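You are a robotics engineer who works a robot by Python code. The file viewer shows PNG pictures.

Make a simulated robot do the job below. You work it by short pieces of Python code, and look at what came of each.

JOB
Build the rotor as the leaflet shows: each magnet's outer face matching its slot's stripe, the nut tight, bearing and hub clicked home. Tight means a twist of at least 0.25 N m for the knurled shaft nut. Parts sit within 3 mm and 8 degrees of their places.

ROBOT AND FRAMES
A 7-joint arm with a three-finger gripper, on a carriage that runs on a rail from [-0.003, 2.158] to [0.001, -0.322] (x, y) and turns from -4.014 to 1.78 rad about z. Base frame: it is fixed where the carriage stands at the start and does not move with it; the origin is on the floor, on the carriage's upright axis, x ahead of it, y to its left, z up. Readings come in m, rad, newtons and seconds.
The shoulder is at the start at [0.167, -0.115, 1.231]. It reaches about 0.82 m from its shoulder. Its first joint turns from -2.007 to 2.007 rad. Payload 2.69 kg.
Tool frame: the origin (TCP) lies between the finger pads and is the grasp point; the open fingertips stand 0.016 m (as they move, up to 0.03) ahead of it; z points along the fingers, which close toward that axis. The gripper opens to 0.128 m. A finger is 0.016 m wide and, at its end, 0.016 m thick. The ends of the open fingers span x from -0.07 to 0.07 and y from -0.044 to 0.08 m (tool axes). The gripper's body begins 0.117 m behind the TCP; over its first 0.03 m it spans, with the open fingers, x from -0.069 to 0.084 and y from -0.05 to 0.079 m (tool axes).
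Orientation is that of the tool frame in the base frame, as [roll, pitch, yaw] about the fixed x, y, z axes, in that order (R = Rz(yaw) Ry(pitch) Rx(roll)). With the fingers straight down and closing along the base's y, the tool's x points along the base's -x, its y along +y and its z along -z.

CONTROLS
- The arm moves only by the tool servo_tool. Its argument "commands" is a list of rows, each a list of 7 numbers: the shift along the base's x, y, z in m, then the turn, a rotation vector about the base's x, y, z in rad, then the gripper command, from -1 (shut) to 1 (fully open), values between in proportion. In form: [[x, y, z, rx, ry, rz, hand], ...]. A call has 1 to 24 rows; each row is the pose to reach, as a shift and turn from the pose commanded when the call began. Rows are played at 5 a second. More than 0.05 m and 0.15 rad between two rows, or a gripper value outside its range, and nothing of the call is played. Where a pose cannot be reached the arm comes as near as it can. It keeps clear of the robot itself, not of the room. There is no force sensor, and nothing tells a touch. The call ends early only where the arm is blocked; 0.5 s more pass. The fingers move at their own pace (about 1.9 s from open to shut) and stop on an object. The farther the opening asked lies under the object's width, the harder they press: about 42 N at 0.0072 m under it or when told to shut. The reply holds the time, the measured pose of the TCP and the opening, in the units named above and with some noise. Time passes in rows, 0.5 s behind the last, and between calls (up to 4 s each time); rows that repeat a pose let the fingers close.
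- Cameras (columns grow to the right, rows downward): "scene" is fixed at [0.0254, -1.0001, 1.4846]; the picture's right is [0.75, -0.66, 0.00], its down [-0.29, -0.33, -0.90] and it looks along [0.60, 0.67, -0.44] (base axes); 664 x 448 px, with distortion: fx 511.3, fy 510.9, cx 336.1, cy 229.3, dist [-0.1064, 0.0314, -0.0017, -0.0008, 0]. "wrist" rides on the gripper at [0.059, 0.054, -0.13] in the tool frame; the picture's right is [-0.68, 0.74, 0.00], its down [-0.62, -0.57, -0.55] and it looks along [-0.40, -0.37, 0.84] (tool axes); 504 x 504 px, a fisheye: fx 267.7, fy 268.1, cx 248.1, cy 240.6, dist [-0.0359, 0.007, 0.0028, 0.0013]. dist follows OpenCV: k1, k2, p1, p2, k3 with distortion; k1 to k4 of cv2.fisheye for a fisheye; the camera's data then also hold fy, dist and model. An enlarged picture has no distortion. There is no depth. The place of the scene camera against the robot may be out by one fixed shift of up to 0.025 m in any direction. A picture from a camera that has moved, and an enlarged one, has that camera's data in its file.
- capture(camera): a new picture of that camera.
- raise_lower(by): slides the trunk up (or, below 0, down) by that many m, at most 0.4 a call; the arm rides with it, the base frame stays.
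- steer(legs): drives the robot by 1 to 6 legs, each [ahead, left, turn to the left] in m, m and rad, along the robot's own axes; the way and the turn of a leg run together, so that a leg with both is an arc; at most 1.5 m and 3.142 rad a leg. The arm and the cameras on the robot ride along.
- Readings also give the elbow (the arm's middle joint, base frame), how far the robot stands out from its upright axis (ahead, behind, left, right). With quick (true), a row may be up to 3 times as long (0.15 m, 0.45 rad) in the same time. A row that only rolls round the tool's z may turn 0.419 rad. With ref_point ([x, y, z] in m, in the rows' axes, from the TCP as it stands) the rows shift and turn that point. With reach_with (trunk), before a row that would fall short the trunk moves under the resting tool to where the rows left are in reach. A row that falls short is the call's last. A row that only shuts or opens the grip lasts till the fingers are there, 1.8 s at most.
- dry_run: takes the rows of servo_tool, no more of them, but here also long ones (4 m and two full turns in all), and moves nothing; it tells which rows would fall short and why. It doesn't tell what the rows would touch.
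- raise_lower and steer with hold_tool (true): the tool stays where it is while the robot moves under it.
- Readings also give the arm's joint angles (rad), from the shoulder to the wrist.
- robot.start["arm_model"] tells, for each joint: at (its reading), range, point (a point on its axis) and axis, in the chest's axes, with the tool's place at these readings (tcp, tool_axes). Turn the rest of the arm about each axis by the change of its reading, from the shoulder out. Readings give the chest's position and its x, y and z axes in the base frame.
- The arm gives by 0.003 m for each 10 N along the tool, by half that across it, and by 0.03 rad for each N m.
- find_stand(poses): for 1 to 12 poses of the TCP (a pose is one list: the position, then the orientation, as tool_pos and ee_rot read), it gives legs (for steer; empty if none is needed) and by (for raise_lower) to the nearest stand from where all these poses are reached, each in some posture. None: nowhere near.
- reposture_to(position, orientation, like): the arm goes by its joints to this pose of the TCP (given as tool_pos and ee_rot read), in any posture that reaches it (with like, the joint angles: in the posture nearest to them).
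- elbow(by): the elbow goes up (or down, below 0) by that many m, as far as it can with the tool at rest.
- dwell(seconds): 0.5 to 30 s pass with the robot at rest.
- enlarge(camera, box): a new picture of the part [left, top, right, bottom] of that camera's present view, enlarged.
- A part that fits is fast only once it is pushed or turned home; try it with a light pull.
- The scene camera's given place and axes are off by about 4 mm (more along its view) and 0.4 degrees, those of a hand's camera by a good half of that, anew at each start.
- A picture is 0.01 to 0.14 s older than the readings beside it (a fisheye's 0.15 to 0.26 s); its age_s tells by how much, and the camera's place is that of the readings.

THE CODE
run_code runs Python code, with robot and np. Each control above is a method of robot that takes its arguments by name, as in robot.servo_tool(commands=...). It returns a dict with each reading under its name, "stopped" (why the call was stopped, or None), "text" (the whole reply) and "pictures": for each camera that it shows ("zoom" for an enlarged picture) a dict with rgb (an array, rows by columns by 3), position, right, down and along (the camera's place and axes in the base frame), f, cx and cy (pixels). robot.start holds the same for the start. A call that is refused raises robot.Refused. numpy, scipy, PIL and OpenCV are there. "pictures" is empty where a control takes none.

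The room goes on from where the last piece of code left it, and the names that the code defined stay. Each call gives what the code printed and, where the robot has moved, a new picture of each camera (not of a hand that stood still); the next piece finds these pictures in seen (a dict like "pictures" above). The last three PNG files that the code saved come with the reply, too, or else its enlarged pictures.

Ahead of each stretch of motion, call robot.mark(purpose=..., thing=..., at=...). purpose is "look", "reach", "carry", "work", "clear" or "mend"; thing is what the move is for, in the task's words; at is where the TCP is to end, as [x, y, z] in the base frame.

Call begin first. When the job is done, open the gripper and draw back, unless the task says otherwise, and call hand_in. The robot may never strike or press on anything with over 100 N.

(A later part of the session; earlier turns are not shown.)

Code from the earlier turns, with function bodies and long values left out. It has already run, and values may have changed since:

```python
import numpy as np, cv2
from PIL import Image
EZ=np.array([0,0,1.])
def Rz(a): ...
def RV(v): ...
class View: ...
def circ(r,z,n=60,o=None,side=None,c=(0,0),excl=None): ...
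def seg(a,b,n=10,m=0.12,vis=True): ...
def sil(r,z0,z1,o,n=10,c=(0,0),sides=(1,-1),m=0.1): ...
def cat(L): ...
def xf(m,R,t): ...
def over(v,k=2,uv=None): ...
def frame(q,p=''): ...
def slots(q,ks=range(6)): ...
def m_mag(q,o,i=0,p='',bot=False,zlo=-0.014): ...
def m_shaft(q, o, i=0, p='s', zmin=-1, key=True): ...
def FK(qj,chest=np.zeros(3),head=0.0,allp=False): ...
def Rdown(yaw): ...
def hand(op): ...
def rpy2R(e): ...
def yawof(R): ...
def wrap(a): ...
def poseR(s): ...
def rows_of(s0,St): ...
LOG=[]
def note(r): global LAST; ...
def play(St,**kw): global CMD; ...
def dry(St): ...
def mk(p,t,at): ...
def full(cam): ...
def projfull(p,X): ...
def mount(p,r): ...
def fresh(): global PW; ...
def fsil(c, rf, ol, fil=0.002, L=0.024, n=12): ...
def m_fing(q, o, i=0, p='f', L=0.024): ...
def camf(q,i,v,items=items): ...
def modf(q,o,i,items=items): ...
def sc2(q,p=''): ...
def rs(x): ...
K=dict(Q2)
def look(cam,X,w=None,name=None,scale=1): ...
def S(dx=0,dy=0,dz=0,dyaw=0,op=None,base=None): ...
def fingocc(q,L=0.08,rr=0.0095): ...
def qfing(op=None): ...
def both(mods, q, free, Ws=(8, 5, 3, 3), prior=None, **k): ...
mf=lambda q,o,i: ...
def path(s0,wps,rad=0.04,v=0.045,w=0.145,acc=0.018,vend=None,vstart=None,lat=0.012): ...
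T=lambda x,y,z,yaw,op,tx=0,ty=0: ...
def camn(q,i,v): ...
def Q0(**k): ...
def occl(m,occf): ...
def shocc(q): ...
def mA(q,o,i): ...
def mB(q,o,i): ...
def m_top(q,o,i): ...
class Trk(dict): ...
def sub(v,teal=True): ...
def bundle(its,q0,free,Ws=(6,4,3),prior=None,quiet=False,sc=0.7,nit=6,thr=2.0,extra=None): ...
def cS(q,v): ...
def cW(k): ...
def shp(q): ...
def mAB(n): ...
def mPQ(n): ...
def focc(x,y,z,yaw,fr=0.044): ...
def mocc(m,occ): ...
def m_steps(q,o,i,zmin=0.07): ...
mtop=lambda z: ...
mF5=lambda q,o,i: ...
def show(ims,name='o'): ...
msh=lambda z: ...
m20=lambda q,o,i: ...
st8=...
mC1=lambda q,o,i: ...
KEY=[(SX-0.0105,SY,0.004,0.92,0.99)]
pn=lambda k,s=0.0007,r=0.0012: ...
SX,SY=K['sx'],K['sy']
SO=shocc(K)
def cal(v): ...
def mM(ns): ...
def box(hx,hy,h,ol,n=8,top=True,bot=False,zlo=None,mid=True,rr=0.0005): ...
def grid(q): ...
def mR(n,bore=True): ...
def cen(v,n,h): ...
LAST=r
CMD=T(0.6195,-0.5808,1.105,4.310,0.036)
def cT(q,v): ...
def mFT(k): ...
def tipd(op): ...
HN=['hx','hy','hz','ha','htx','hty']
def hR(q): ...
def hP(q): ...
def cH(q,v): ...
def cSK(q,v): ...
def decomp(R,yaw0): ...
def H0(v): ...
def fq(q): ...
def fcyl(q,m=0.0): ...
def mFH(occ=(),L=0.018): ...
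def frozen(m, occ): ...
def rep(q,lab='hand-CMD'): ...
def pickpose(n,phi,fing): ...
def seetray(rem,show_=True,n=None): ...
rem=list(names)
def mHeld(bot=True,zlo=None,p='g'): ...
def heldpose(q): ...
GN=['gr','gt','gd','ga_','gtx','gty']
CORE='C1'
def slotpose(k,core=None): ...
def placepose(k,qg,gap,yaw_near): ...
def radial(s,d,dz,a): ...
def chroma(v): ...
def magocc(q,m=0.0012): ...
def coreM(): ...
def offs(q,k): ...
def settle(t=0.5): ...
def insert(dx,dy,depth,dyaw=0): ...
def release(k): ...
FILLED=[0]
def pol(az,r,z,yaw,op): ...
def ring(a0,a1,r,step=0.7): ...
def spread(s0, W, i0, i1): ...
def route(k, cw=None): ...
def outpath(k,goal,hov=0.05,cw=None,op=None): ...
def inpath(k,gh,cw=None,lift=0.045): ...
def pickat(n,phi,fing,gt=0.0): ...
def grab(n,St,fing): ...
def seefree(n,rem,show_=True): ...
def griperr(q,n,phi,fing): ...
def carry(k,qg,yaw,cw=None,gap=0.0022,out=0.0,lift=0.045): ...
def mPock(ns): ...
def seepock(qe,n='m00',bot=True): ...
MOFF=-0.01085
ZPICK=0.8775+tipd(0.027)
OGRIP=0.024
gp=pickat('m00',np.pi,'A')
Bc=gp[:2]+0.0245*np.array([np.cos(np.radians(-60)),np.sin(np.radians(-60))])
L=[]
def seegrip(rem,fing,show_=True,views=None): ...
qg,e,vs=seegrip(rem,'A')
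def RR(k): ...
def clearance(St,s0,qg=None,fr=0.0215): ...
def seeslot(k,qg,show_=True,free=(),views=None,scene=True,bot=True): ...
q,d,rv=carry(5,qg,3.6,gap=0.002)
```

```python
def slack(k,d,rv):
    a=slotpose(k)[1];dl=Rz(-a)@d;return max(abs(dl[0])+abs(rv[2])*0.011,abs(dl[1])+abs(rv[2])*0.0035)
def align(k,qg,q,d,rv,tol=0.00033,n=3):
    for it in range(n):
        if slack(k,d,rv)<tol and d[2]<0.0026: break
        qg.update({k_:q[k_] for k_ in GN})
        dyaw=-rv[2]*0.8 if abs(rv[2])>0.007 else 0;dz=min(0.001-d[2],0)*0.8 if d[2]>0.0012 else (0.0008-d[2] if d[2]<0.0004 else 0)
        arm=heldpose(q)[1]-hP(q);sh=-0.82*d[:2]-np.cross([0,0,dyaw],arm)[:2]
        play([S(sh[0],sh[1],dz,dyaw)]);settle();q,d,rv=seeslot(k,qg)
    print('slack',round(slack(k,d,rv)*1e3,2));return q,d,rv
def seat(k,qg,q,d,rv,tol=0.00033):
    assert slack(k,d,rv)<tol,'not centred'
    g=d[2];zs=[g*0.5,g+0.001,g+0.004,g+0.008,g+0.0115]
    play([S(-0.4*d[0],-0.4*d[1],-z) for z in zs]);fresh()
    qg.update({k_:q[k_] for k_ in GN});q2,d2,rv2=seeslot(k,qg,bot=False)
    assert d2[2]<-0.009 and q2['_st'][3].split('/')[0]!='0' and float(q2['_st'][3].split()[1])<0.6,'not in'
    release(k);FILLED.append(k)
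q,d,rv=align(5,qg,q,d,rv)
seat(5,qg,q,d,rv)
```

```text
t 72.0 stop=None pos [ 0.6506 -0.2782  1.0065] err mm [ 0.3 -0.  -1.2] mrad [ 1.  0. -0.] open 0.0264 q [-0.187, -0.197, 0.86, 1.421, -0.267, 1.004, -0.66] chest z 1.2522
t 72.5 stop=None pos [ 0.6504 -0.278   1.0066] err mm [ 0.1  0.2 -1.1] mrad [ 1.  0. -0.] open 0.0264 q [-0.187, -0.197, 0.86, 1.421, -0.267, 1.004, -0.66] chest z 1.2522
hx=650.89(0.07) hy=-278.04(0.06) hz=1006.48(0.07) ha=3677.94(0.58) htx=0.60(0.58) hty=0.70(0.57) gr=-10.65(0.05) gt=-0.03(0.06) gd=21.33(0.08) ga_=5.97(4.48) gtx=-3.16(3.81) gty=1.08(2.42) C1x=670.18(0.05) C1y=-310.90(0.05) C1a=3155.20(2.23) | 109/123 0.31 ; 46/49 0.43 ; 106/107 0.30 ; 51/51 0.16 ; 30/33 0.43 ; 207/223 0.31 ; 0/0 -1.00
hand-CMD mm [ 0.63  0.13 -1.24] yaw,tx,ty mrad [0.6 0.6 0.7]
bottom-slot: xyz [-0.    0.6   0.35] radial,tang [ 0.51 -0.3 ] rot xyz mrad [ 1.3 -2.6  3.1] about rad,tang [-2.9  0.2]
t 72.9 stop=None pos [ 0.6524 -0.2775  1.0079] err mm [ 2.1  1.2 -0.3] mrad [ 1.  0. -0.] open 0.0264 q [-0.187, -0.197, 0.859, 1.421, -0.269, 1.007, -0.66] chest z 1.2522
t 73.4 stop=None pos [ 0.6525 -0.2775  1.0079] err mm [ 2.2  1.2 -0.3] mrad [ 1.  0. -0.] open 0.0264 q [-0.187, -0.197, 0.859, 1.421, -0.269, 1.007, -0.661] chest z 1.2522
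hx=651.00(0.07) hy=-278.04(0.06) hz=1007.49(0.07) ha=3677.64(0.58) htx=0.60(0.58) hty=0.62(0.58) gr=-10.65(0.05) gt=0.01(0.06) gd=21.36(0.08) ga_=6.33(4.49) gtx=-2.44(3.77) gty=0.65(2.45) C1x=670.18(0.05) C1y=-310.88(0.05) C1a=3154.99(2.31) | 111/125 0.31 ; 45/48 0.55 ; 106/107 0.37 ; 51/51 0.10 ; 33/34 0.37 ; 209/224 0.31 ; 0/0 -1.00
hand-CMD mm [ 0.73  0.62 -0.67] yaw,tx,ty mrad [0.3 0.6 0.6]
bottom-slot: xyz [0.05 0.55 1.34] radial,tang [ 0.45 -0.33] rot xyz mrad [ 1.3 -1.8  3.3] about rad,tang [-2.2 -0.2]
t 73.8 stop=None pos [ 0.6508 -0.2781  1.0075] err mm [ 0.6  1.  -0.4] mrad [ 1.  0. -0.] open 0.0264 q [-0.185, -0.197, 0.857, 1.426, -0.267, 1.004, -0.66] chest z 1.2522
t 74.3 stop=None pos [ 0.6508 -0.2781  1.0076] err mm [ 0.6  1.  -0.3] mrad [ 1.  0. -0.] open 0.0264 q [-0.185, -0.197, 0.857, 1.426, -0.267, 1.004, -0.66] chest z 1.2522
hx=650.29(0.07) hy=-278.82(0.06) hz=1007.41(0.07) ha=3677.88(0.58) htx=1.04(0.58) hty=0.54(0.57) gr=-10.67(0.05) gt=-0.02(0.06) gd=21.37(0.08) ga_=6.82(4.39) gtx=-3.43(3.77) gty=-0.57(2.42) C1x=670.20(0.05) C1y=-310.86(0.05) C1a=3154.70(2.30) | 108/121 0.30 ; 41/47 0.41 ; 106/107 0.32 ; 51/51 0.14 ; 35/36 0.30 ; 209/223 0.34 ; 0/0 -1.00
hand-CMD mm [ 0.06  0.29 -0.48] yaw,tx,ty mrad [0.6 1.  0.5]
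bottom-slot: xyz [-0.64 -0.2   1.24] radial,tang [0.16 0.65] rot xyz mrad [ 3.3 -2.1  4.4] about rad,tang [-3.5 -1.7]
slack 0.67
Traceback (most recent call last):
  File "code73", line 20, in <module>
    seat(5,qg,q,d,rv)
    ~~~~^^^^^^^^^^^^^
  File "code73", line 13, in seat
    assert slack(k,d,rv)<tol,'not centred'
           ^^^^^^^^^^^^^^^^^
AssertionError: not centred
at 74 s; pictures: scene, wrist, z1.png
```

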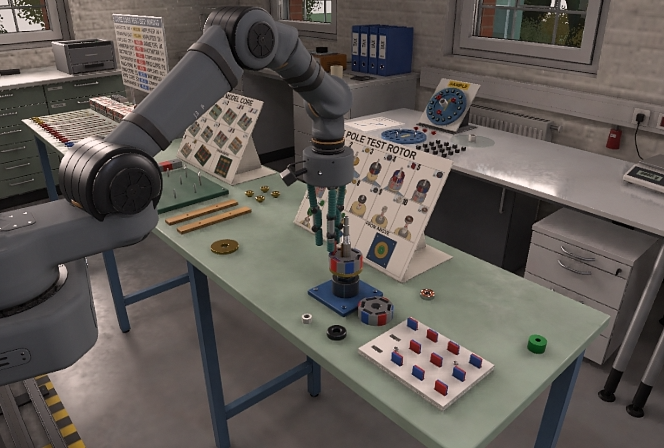

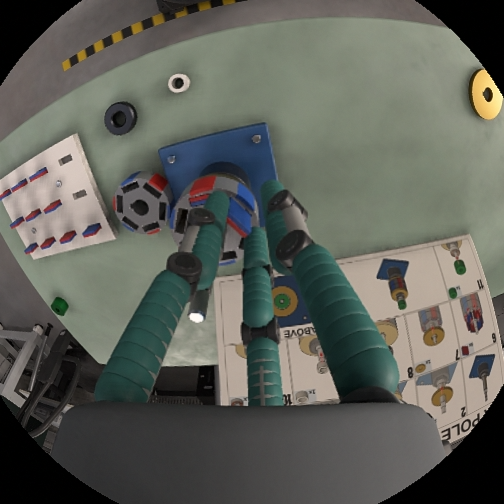

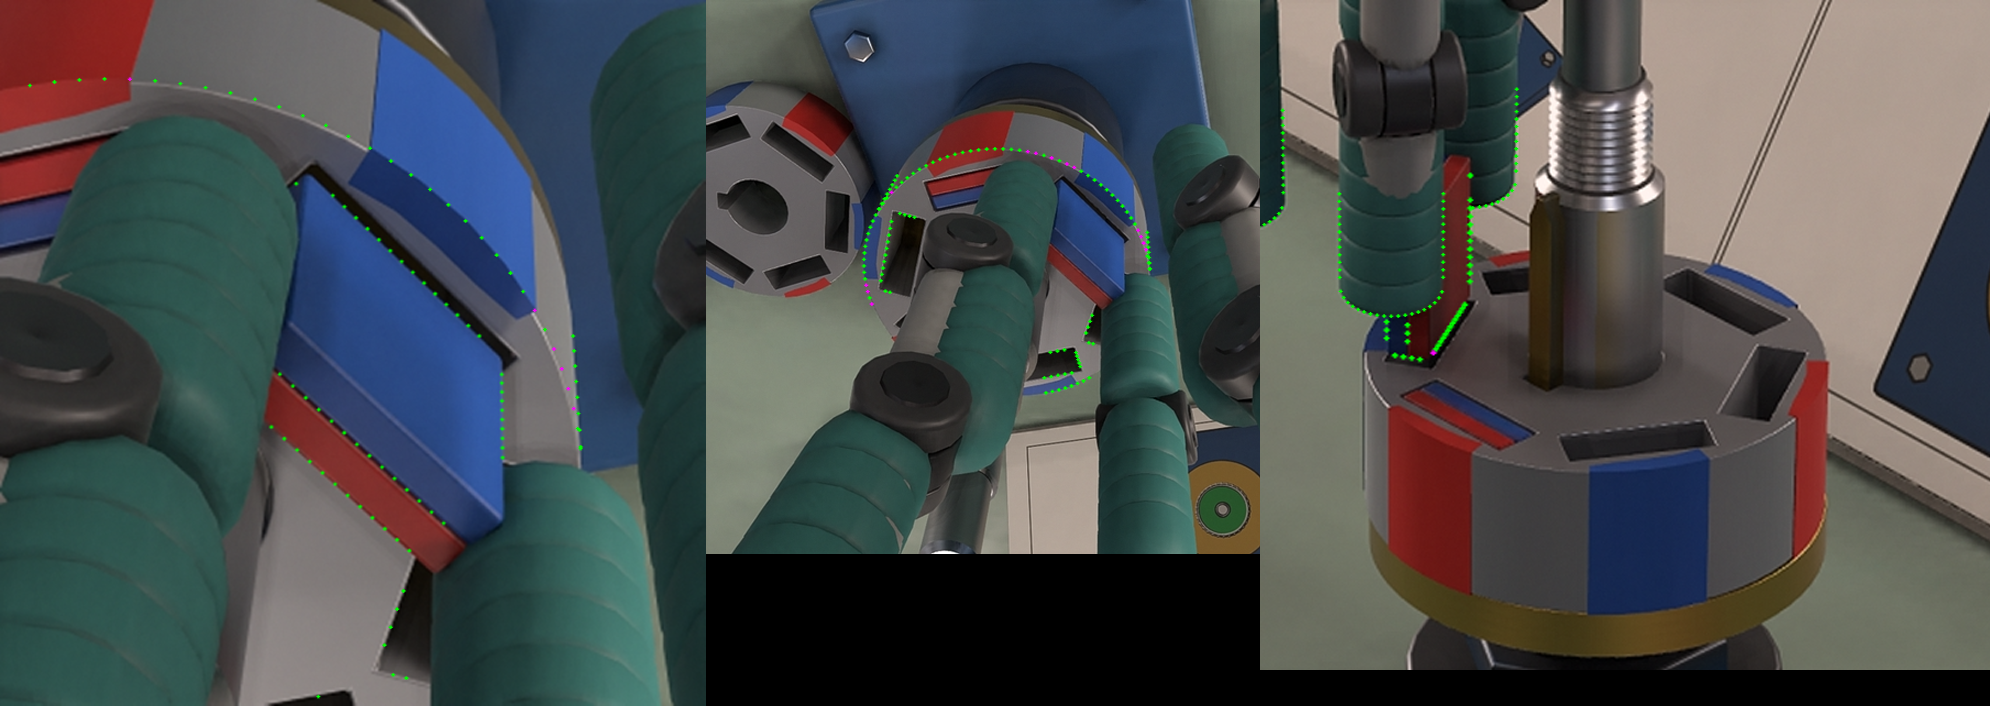

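```python
STEP=np.radians(0.1)
VIS={42.1:(647.77,-312.22,1006.26,4723.17,-0.48,1.16),42.7:(646.52,-312.03,1005.16,4714.77,-0.96,0.56),43.2:(646.66,-311.89,1005.03,4714.93,-1.06,0.73),44.7:(646.70,-312.01,993.42,4714.91,-1.23,0.03),
52.0:(633.80,-494.51,907.46,4716.01,-5.03,-1.12),52.9:(633.50,-496.52,907.78,4768.18,-5.28,-1.68),54.0:(634.12,-494.22,907.78,4776.88,-5.62,-1.76),59.4:(657.73,-289.20,1008.84,3655.21,-3.61,-1.69),62.9:(579.74,-501.60,917.82,4183.69,-1.1,1.38),65.0:(580.39,-501.5,908.88,4191.27,-1.6,1.11),67.1:(569.94,-496.0,908.77,4716.3,-3.31,-0.77),67.7:(569.33,-495.23,908.61,4716.38,-3.32,-1.17),
71.6:(651.67,-278.86,1007.58,3677.56,-0.22,0.42),72.5:(650.89,-278.04,1006.48,3677.94,0.6,0.7),73.4:(651.0,-278.04,1007.49,3677.64,0.6,0.62),74.3:(650.29,-278.82,1007.41,3677.88,1.04,0.54)}
for c,l in LOG:
    t=round(l['time'],1)
    if t in VIS:
        qj=np.array(l['joint angles']);qq=np.round(qj/STEP)*STEP;P,R=FK(qq,np.array([0,-0.3195,l['chest position'][2]]),-0.2395);v=np.array(VIS[t])
        print(t,np.round(qj/STEP).astype(int),'vis-FK',(v[:3]-P*1e3).round(2),'vis-CMD',(v[:3]-c[:3]*1e3).round(2),'rot vis-FK',(v[3:]-np.array(decomp(R,c[3]))*1e3).round(1),'vis-CMD',(v[3:]-c[3:6]*1e3).round(1),l['chest position'])
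```

```text
42.1 [ -30 -173  489  824 -152  568 -991] vis-FK [ 0.05  0.77 -1.34] vis-CMD [ 0.75 -0.21 -0.33] rot vis-FK [0.5 0.3 2.3] vis-CMD [ 1.8 -0.5  1.2] [-0.0002, -0.3191, 1.2527]
42.7 [ -29 -174  489  829 -150  563 -984] vis-FK [ 0.38  1.22 -0.71] vis-CMD [ 0.37 -0.32 -0.63] rot vis-FK [ 2.3 -0.6  0.2] vis-CMD [-2.6 -1.   0.6] [-0.0004, -0.3192, 1.2527]
43.2 [ -30 -174  489  828 -150  563 -984] vis-FK [-0.15  0.25 -1.18] vis-CMD [ 0.51 -0.18 -0.76] rot vis-FK [ 0.7 -0.9  2.1] vis-CMD [-2.5 -1.1  0.7] [-0.0003, -0.3192, 1.2527]
44.7 [ -29 -175  503  831 -144  544 -978] vis-FK [ 0.49  0.35 -1.1 ] vis-CMD [ 0.43 -0.3  -0.17] rot vis-FK [ 1.6 -1.3 -0.5] vis-CMD [-2.5 -1.2  0. ] [-0.0003, -0.3192, 1.2527]
52.0 [  108  -120   631   791  -118   438 -1137] vis-FK [ 0.39  1.71 -1.24] vis-CMD [ 0.19  1.12 -0.14] rot vis-FK [ 1.  -0.  -0.1] vis-CMD [ 1.6 -5.  -1.1] [-0.0003, -0.3193, 1.2527]
52.9 [  112  -124   632   789  -118   439 -1168] vis-FK [ 0.02  0.73 -0.74] vis-CMD [-0.26 -0.33  0.18] rot vis-FK [-0.1 -0.5 -0.4] vis-CMD [-5.5 -5.3 -1.7] [-0.0003, -0.3192, 1.2527]
54.0 [  111  -125   632   789  -118   439 -1170] vis-FK [ 0.18  1.27 -0.24] vis-CMD [0.07 0.31 0.18] rot vis-FK [ 1.7 -0.8 -0.4] vis-CMD [-2.3 -5.6 -1.8] [-0.0004, -0.32, 1.2522]
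59.4 [-107  -99  501  793 -160  590 -383] vis-FK [-0.12  0.19  0.15] vis-CMD [0.23 0.69 1.32] rot vis-FK [-1.3 -1.1  0.8] vis-CMD [ 1.9 -3.6 -1.7] [-0.0004, -0.32, 1.2522]
62.9 [ 120 -110  549  977  -82  318 -824] vis-FK [-0.39  0.41 -0.03] vis-CMD [-0.15 -0.08 -0.28] rot vis-FK [ 1.  -0.5  0.4] vis-CMD [-5.6 -1.1  1.4] [-0.0005, -0.3201, 1.2522]
65.0 [ 120 -110  563  972  -79  307 -825] vis-FK [-0.19  0.6  -0.55] vis-CMD [0.15 0.17 0.28] rot vis-FK [ 1.9 -0.9  0.9] vis-CMD [-6.  -1.6  1.1] [-0.0004, -0.3201, 1.2522]
67.1 [  155  -164   553  1004   -75   280 -1099] vis-FK [-0.14  0.46 -0.09] vis-CMD [ 0.53 -0.93  0.17] rot vis-FK [-1.8 -0.   0.6] vis-CMD [-3.1 -3.3 -0.8] [-0.0004, -0.32, 1.2522]
67.7 [  155  -165   552  1007   -74   278 -1097] vis-FK [ 0.12  0.25 -0.25] vis-CMD [ 0.12 -0.76  0.01] rot vis-FK [-0.1 -0.5 -0.2] vis-CMD [-3.1 -3.3 -1.2] [-0.0003, -0.3201, 1.2522]
71.6 [-107 -112  493  812 -154  579 -380] vis-FK [ 0.68  0.29 -0.62] vis-CMD [ 0.81 -0.46 -0.52] rot vis-FK [ 0.7 -0.9 -0.7] vis-CMD [ 0.3 -0.2  0.4] [-0.0003, -0.3201, 1.2522]
72.5 [-107 -113  493  814 -153  575 -378] vis-FK [-0.22  0.39 -1.02] vis-CMD [ 0.63  0.13 -1.24] rot vis-FK [ 0.5 -0.1  1.9] vis-CMD [0.6 0.6 0.7] [-0.0004, -0.3201, 1.2522]
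73.4 [-107 -113  492  814 -154  577 -379] vis-FK [ 0.26  0.59 -0.78] vis-CMD [ 0.73  0.62 -0.67] rot vis-FK [-1.   0.6  0.8] vis-CMD [0.3 0.6 0.6] [-0.0004, -0.3201, 1.2522]
74.3 [-106 -113  491  817 -153  575 -378] vis-FK [ 0.34  0.83 -0.58] vis-CMD [ 0.07  0.29 -0.48] rot vis-FK [2.1 0.6 0. ] vis-CMD [0.6 1.  0.5] [-0.0004, -0.3201, 1.2522]
at 74 s; pictures: none, as the robot has not moved
```

```python
def engage(k,qg,q,d,rv,gain=0.75,depth=0.0022):
    qg.update({k_:q[k_] for k_ in GN});g=d[2]
    dyaw=-rv[2]*0.8 if abs(rv[2])>0.008 else 0;arm=heldpose(q)[1]-hP(q);sh=-gain*d[:2]-np.cross([0,0,dyaw],arm)[:2]
    zs=[max(g-0.001,0),g,g+depth*0.5,g+depth,g+depth]
    play([S(sh[0],sh[1],-z,dyaw) for z in zs]);fresh()
    return seeslot(k,qg,bot=False)
q,d,rv=engage(5,qg,q,d,rv)
Image.fromarray(cv2.resize(q['_views'][0].rgb,None,fx=2,fy=2,interpolation=cv2.INTER_CUBIC)).save('z2.png')
```

```text
t 75.5 stop=None pos [ 0.6509 -0.2788  1.0044] err mm [ 0.2  0.2 -0. ] mrad [ 1.  0. -0.] open 0.0264 q [-0.185, -0.197, 0.867, 1.422, -0.265, 0.997, -0.66] chest z 1.2522
hx=650.83(0.07) hy=-279.08(0.07) hz=1004.11(0.09) ha=3677.53(0.58) htx=0.72(0.59) hty=0.68(0.59) gr=-10.64(0.05) gt=0.00(0.07) gd=21.36(0.09) ga_=3.85(6.39) gtx=-3.33(4.76) gty=2.65(11.02) C1x=670.12(0.05) C1y=-310.92(0.06) C1a=3155.71(2.73) | 84/119 0.71 ; 28/46 0.68 ; 104/107 0.48 ; 30/30 0.12 ; 2/2 0.31 ; 190/206 0.30 ; 0/0 -1.00
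hand-CMD mm [ 0.12 -0.12 -0.34] yaw,tx,ty mrad [0.2 0.7 0.7]
bottom-slot: xyz [ 0.01 -0.45 -2.05] radial,tang [-0.39  0.22] rot xyz mrad [ 0.1 -3.5  0. ] about rad,tang [-3.1  1.7]
at 75 s; pictures: scene, wrist, z1.png, z2.png
```

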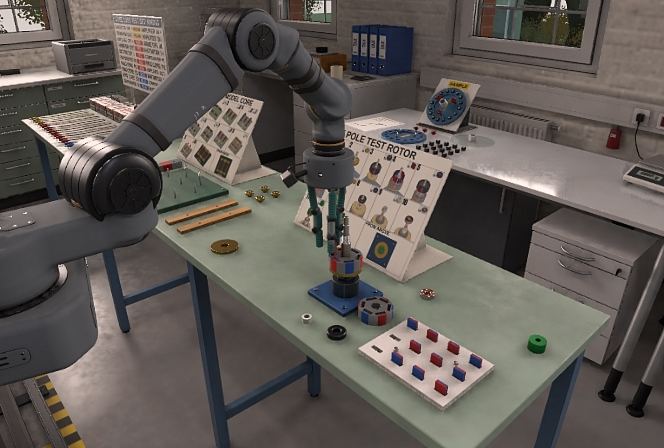

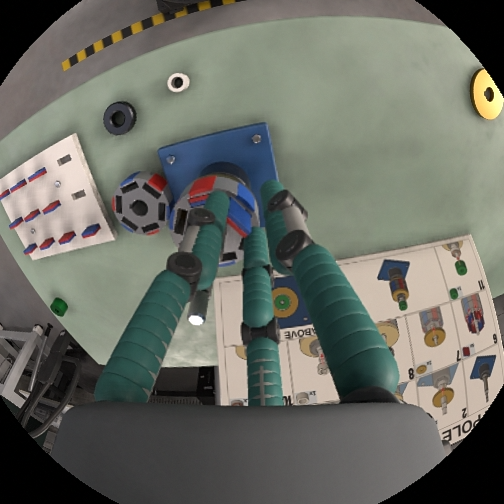

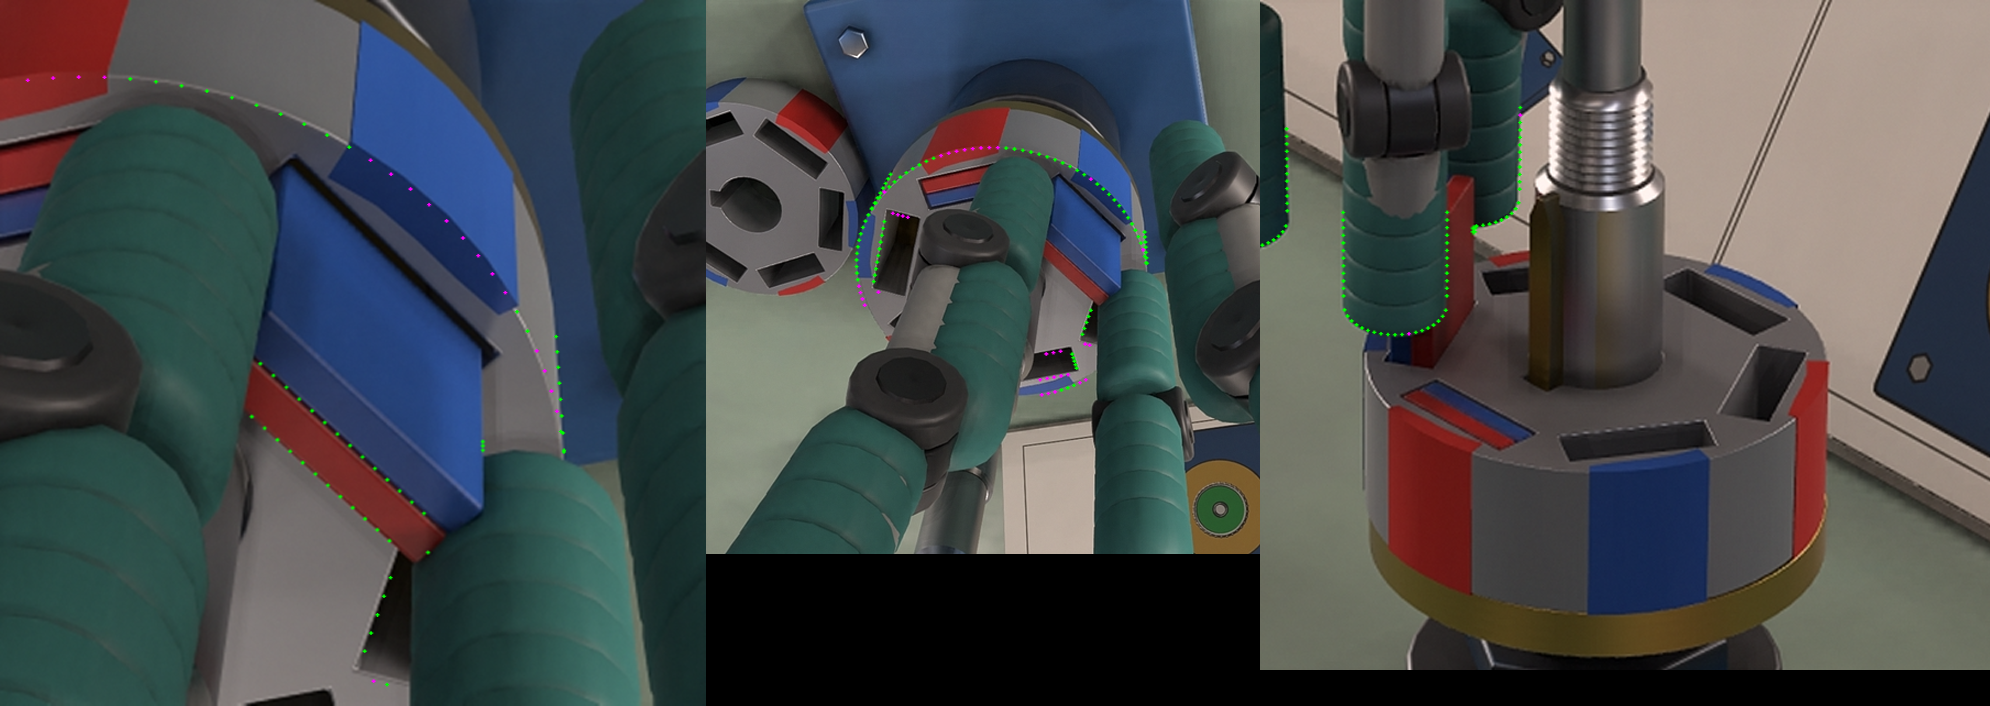

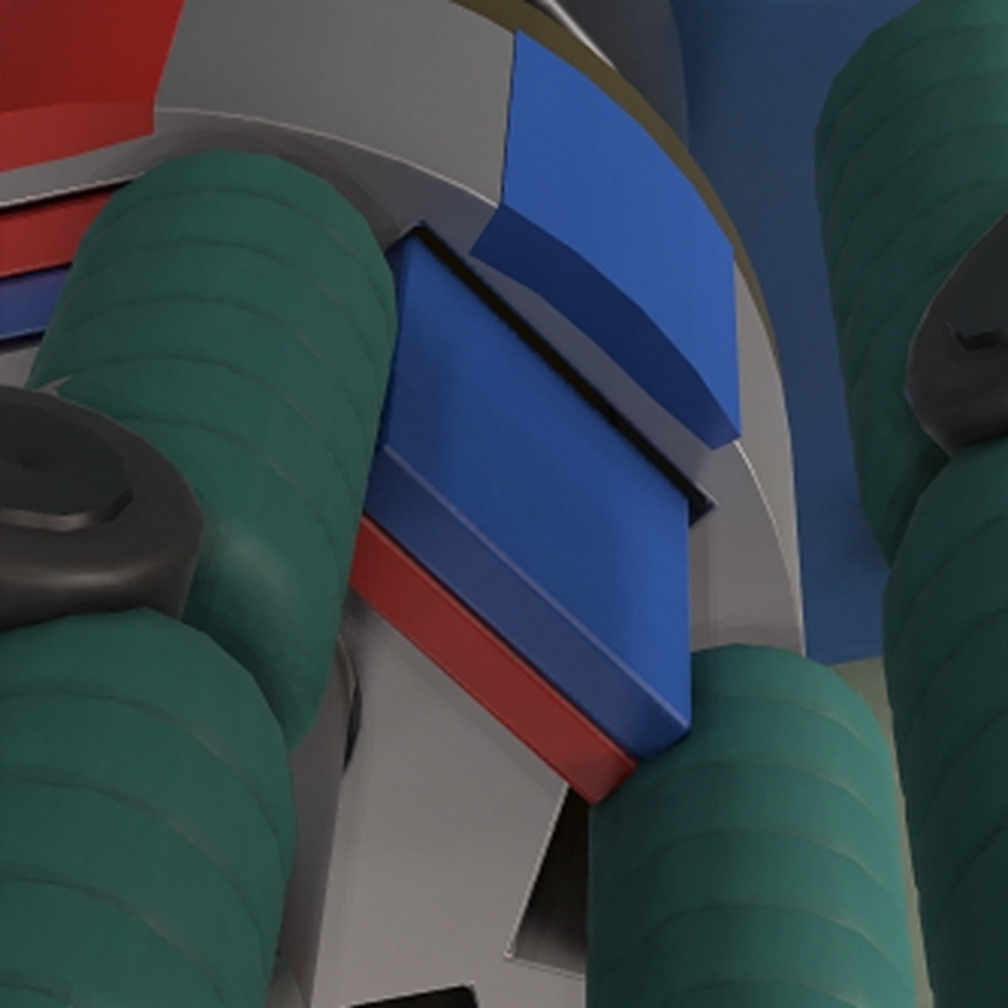

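```python
def seat(k,qg,q,d,rv):
    assert d[2]<-0.0012,'not in the mouth'
    D=0.0115+d[2];play([S(-0.5*d[0],-0.5*d[1],-D*f) for f in(0.25,0.6,0.9,1)]);fresh()
    qg.update({k_:q[k_] for k_ in GN});q2,d2,rv2=seeslot(k,qg,False,bot=False)
    a,b=q2['_st'][3].split()[0].split('/')
    assert d2[2]<-0.009 and int(a)>0.7*int(b),'not in'
    release(k);FILLED.append(k)
seat(5,qg,q,d,rv)
```

```text
t 76.4 stop=None pos [ 0.651  -0.2785  0.9959] err mm [0.3 0.2 0.9] mrad [ 1.  0. -0.] open 0.0264 q [-0.187, -0.195, 0.887, 1.421, -0.258, 0.974, -0.653] chest z 1.2522
hx=651.53(0.07) hy=-278.75(0.06) hz=995.35(0.08) ha=3677.73(0.58) htx=-0.05(0.58) hty=0.27(0.58) gr=-10.64(0.05) gt=-0.02(0.07) gd=21.35(0.09) ga_=4.09(6.38) gtx=-4.26(4.77) gty=1.62(11.12) C1x=670.24(0.05) C1y=-310.96(0.06) C1a=3155.53(2.33) | 99/107 0.26 ; 33/35 0.44 ; 98/107 0.42 ; 30/30 0.16 ; 2/2 0.10 ; 180/190 0.27 ; 0/0 -1.00
hand-CMD mm [ 0.83 -0.01  0.36] yaw,tx,ty mrad [ 0.4 -0.1  0.3]
bottom-slot: xyz [  0.63  -0.07 -10.78] radial,tang [-0.39 -0.51] rot xyz mrad [ 0.7 -4.2  0.6] about rad,tang [-4.   1.5]
t 77.0 stop=None pos [ 0.651  -0.2787  0.9957] err mm [0.3 0.  0.7] mrad [ 1.  0. -0.] open 0.0322 q [-0.185, -0.197, 0.887, 1.422, -0.258, 0.97, -0.651] chest z 1.2522
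at 77 s; pictures: scene, wrist, z2.png
```

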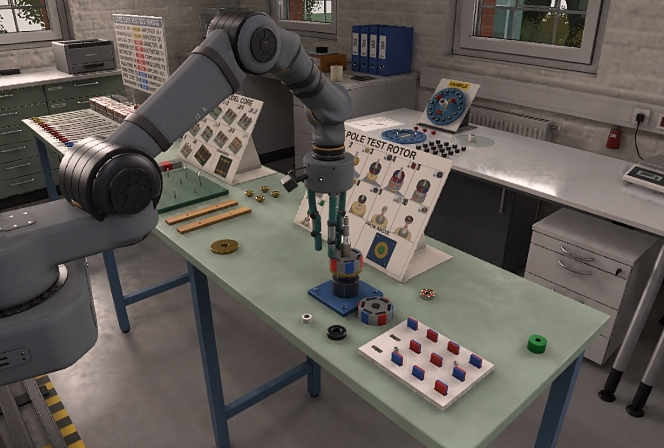

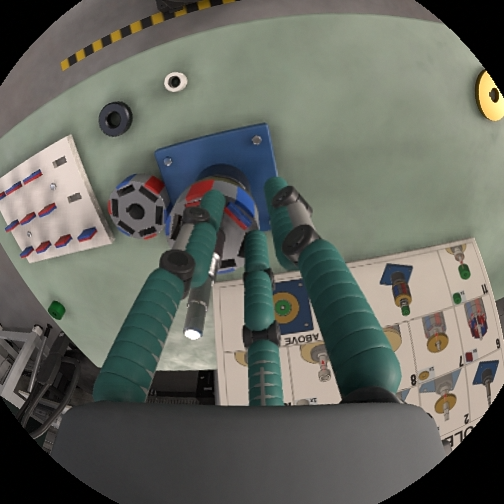

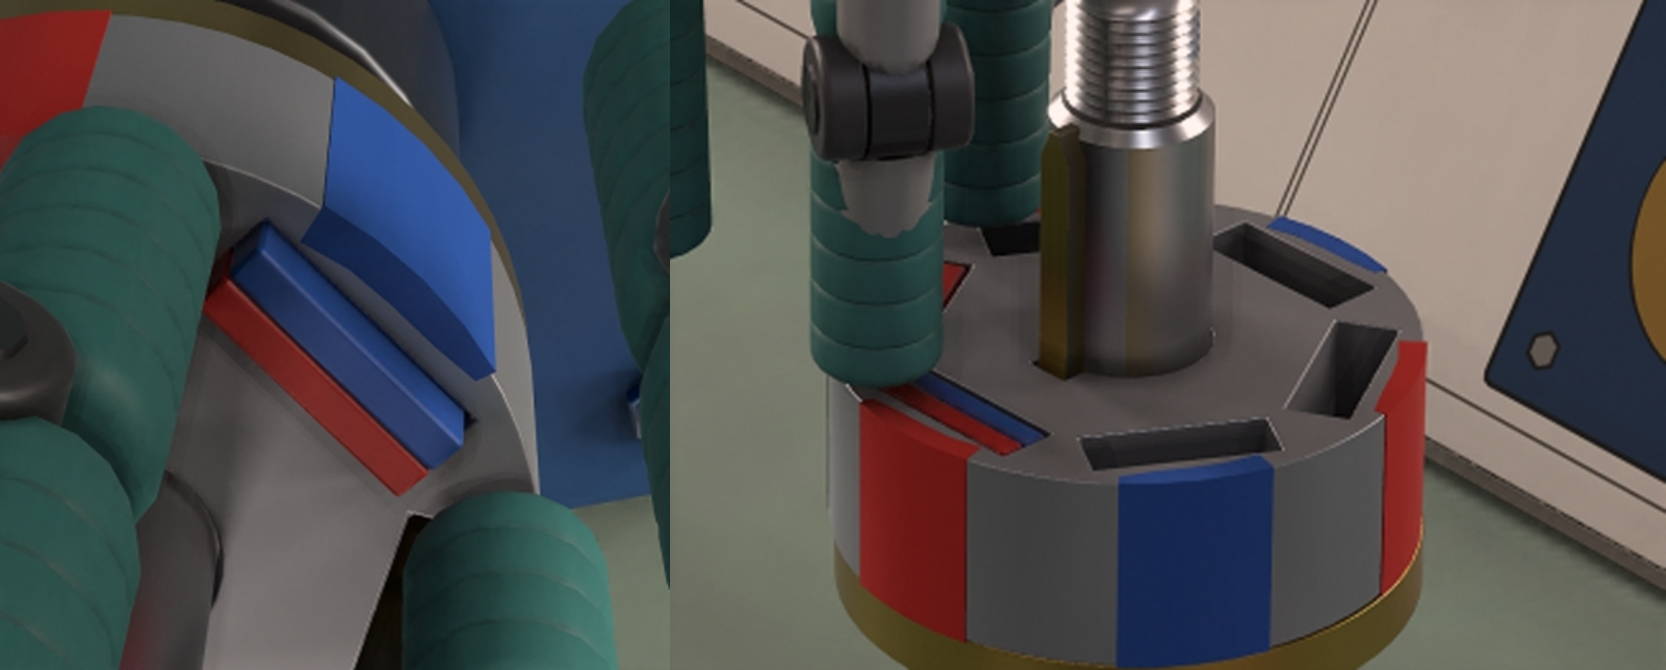

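```python
BIAS=np.array([0.0004,-0.0001,-0.0002])
def fetch(k_from,n,phi,cw=None,tilt=None,St=None):
    gp=pickat(n,phi,'A');gp[3]+=0.002
    if St is None: St=outpath(k_from,gp,cw=cw)
    t=dry(St);c=clearance(St,CMD);print(len(St),t,c)
    assert t.startswith('every row') and c[0]>2 and c[1]>1
    mk('reach','magnet',St[-1]);play(np.vstack([St,S(base=St[-1],op=OGRIP)]));fresh();rem.remove(n)
    qg,e,vs=seegrip(rem,'A')
    assert abs(qg['gr']-MOFF)<0.0016 and abs(qg['ga_'])<0.07 and 0.0255<LAST['opening']<0.0285,'odd grip'
    qg['gt']=0;return qg
def put(k,qg,yaw,cw=None,lift=0.045):
    q,d,rv=carry(k,qg,yaw,cw,gap=0.002,lift=lift)
    assert np.hypot(*d[:2])<0.002 and 0.0002<d[2]<0.004 and abs(rv[2])<0.06 and np.hypot(*rv[:2])<0.03,'look first'
    q,d,rv=engage(k,qg,q,d,rv)
    return q,d,rv
qg=fetch(5,'m01',np.pi)
q,d,rv=put(1,qg,5.76)
```

```text
15 every row is in reach (7.5, 4.6)
t 80.7 stop=None pos [ 0.5699 -0.5463  0.9094] err mm [ 0.8 -0.5  0.6] mrad [ 2. -4. -7.] open 0.0264 q [0.342, -0.257, 0.997, 1.662, -0.134, 0.557, -2.042] chest z 1.2522
hx=568.94(0.08) hy=-545.79(0.06) hz=908.40(0.11) ha=4710.49(0.53) htx=1.53(0.58) hty=-3.35(0.58) td=31.14(0.07) fr=21.55(0.03) gr=-11.35(0.09) gt=0.10(0.28) gd=21.21(0.16) ga_=0.55(11.41) gtx=3.17(13.58) gty=-7.29(13.07) | 163/183 0.30 ; 92/98 0.64 ; 68/79 0.54 ; 32/32 0.26 ; 31/31 0.24
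hand-CMD mm [-0.17  0.02 -0.4 ] yaw,tx,ty mrad [-5.9  1.5 -3.3]
15 every row is in reach (10.8, 2.2)
t 84.1 stop=None pos [ 0.6516 -0.3445  1.0075] err mm [ 0.5 -0.3 -0.7] mrad [ 4. -2. -3.] open 0.0264 q [0.103, -0.433, 0.88, 1.377, -0.272, 1.033, -2.819] chest z 1.2522
t 84.6 stop=None pos [ 0.6517 -0.3445  1.0075] err mm [ 0.6 -0.3 -0.7] mrad [ 4. -2. -3.] open 0.0264 q [0.103, -0.433, 0.88, 1.377, -0.272, 1.033, -2.819] chest z 1.2522
hx=651.53(0.08) hy=-344.94(0.09) hz=1007.58(0.09) ha=5772.78(0.57) htx=2.83(0.58) hty=-1.99(0.59) gr=-11.21(0.05) gt=-0.04(0.06) gd=21.15(0.08) ga_=2.38(5.13) gtx=-0.04(3.62) gty=-3.17(2.46) C1x=670.22(0.07) C1y=-310.88(0.06) C1a=3155.68(4.11) | 86/112 0.39 ; 29/43 0.85 ; 105/113 0.50 ; 47/48 0.07 ; 30/30 0.49 ; 100/108 0.51 ; 0/0 -1.00
hand-CMD mm [ 0.45 -0.7  -0.61] yaw,tx,ty mrad [-2.3  2.8 -2. ]
bottom-slot: xyz [-0.02 -0.67  1.69] radial,tang [0.6  0.31] rot xyz mrad [ 0.1 -0.4 -0.6] about rad,tang [0.3 0.3]
t 85.8 stop=None pos [ 0.6522 -0.3441  1.0042] err mm [ 1.1 -0.4 -0.1] mrad [ 4. -2. -3.] open 0.0264 q [0.103, -0.433, 0.888, 1.377, -0.271, 1.021, -2.813] chest z 1.2522
hx=651.29(0.08) hy=-344.22(0.09) hz=1003.92(0.10) ha=5772.22(0.57) htx=3.14(0.59) hty=-2.41(0.59) gr=-11.18(0.05) gt=-0.01(0.07) gd=21.12(0.09) ga_=2.39(6.76) gtx=-0.83(4.76) gty=-4.69(11.71) C1x=670.32(0.07) C1y=-311.04(0.07) C1a=3147.16(5.05) | 75/112 0.84 ; 20/41 0.56 ; 103/113 0.49 ; 27/28 0.08 ; 7/7 0.29 ; 83/102 0.44 ; 0/0 -1.00
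hand-CMD mm [ 0.2  -0.49 -0.39] yaw,tx,ty mrad [-2.8  3.1 -2.4]
bottom-slot: xyz [-0.17  0.04 -1.94] radial,tang [ 0.05 -0.16] rot xyz mrad [-0.5  0.6  7.4] about rad,tang [-0.3 -0.8]
at 86 s; pictures: scene, wrist, z1.png
```

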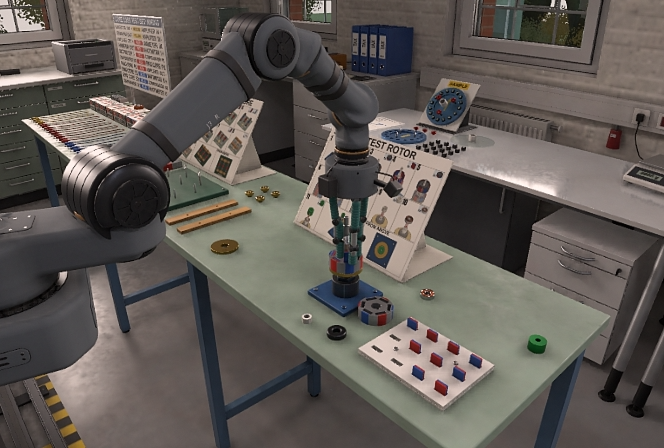

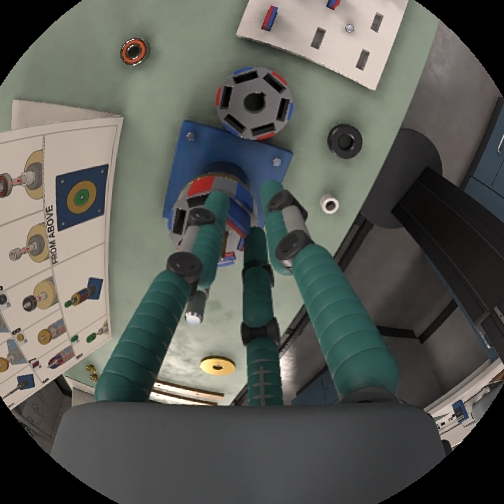

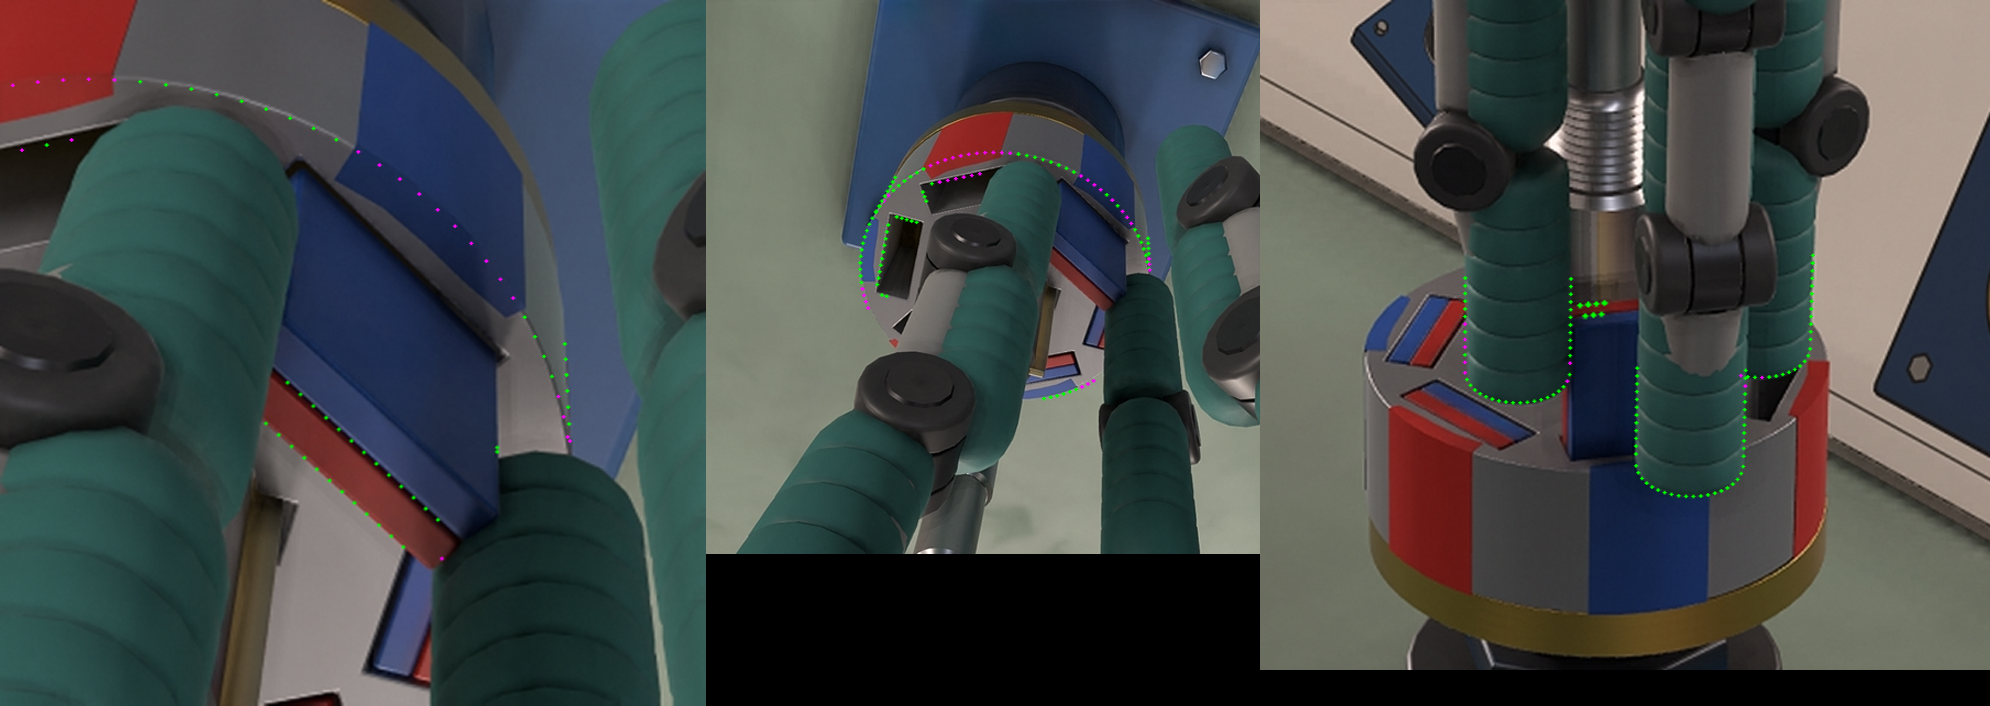

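```python
seat(1,qg,q,d,rv)
def stripes(q,ol):
    L=[];R=q['cR']+0.0001
    for k in range(6):
        for s in(1,-1):
            a=k*np.pi/3+s*q['sh'];u=np.array([np.cos(a),np.sin(a),0]);dd=ol-u*R;dd[2]=0
            L.append(seg(u*R-EZ*q['ch'],u*R,10,vis=u@dd/np.linalg.norm(dd)>0.3))
    return L
def coreM():
    c=CORE
    def f(q,o,i):
        R,t=frame(q,c);ol=R.T@(o-t);C=circ(q['cR'],0,120);a=np.arange(120)*np.pi/60
        plain=np.abs((a+np.pi/6)%(np.pi/3)-np.pi/6)>q['sh']+0.02;near=circ(q['cR'],0,120,ol,'near')[2]
        L=[(C[0],C[1],plain|~near),sil(q['cR'],-q['ch'],0,ol,8)]+stripes(q,ol)+slots(q,[k for k in range(6) if k not in FILLED])
        return xf(cat(L),R,t)
    return f
F0=FILLED[:];FILLED[:]=[]
oc8=SO+KEY+focc(SX,SY,0.94,3.895,0.049)
J=[(sub(st8['w']),mocc(coreM(),oc8),cW(8)),(sub(st8['s']),mocc(coreM(),oc8),cS)]
qq=bundle(J,dict(K,sh=0.26),['sh'],(10,6,4,3));K['sh']=qq['sh'];FILLED[:]=F0
show([over(J[0][0],1.5),over(J[1][0],1.5)],'z1')
```

```text
t 87.1 stop=None pos [ 0.6518 -0.3444  0.9951] err mm [ 0.6 -0.6  0.3] mrad [ 4. -2. -3.] open 0.0264 q [0.105, -0.436, 0.906, 1.384, -0.26, 0.991, -2.806] chest z 1.2522
hx=651.76(0.09) hy=-344.04(0.10) hz=994.37(0.10) ha=5772.05(0.57) htx=3.64(0.59) hty=-1.52(0.59) gr=-11.16(0.05) gt=-0.01(0.07) gd=21.10(0.09) ga_=1.91(6.72) gtx=-1.32(4.76) gty=-4.25(11.65) C1x=670.17(0.08) C1y=-310.93(0.08) C1a=3155.56(5.05) | 76/85 0.29 ; 21/23 0.46 ; 108/113 0.39 ; 27/28 0.04 ; 7/7 0.25 ; 74/79 0.70 ; 0/0 -1.00
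hand-CMD mm [ 0.58 -0.29 -0.39] yaw,tx,ty mrad [-3.   3.6 -1.5]
bottom-slot: xyz [  0.21   0.24 -11.47] radial,tang [-0.31  0.06] rot xyz mrad [ 0.6  1.7 -1.6] about rad,tang [-1.8 -0.3]
t 87.6 stop=None pos [ 0.6517 -0.3444  0.9951] err mm [ 0.5 -0.6  0.3] mrad [ 4. -2. -3.] open 0.0326 q [0.106, -0.436, 0.906, 1.384, -0.26, 0.991, -2.806] chest z 1.2522
sh=263.01(1.54) | 260/275 0.35 ; 179/182 0.22
at 88 s; pictures: scene, wrist, z2.png, z1.png
```

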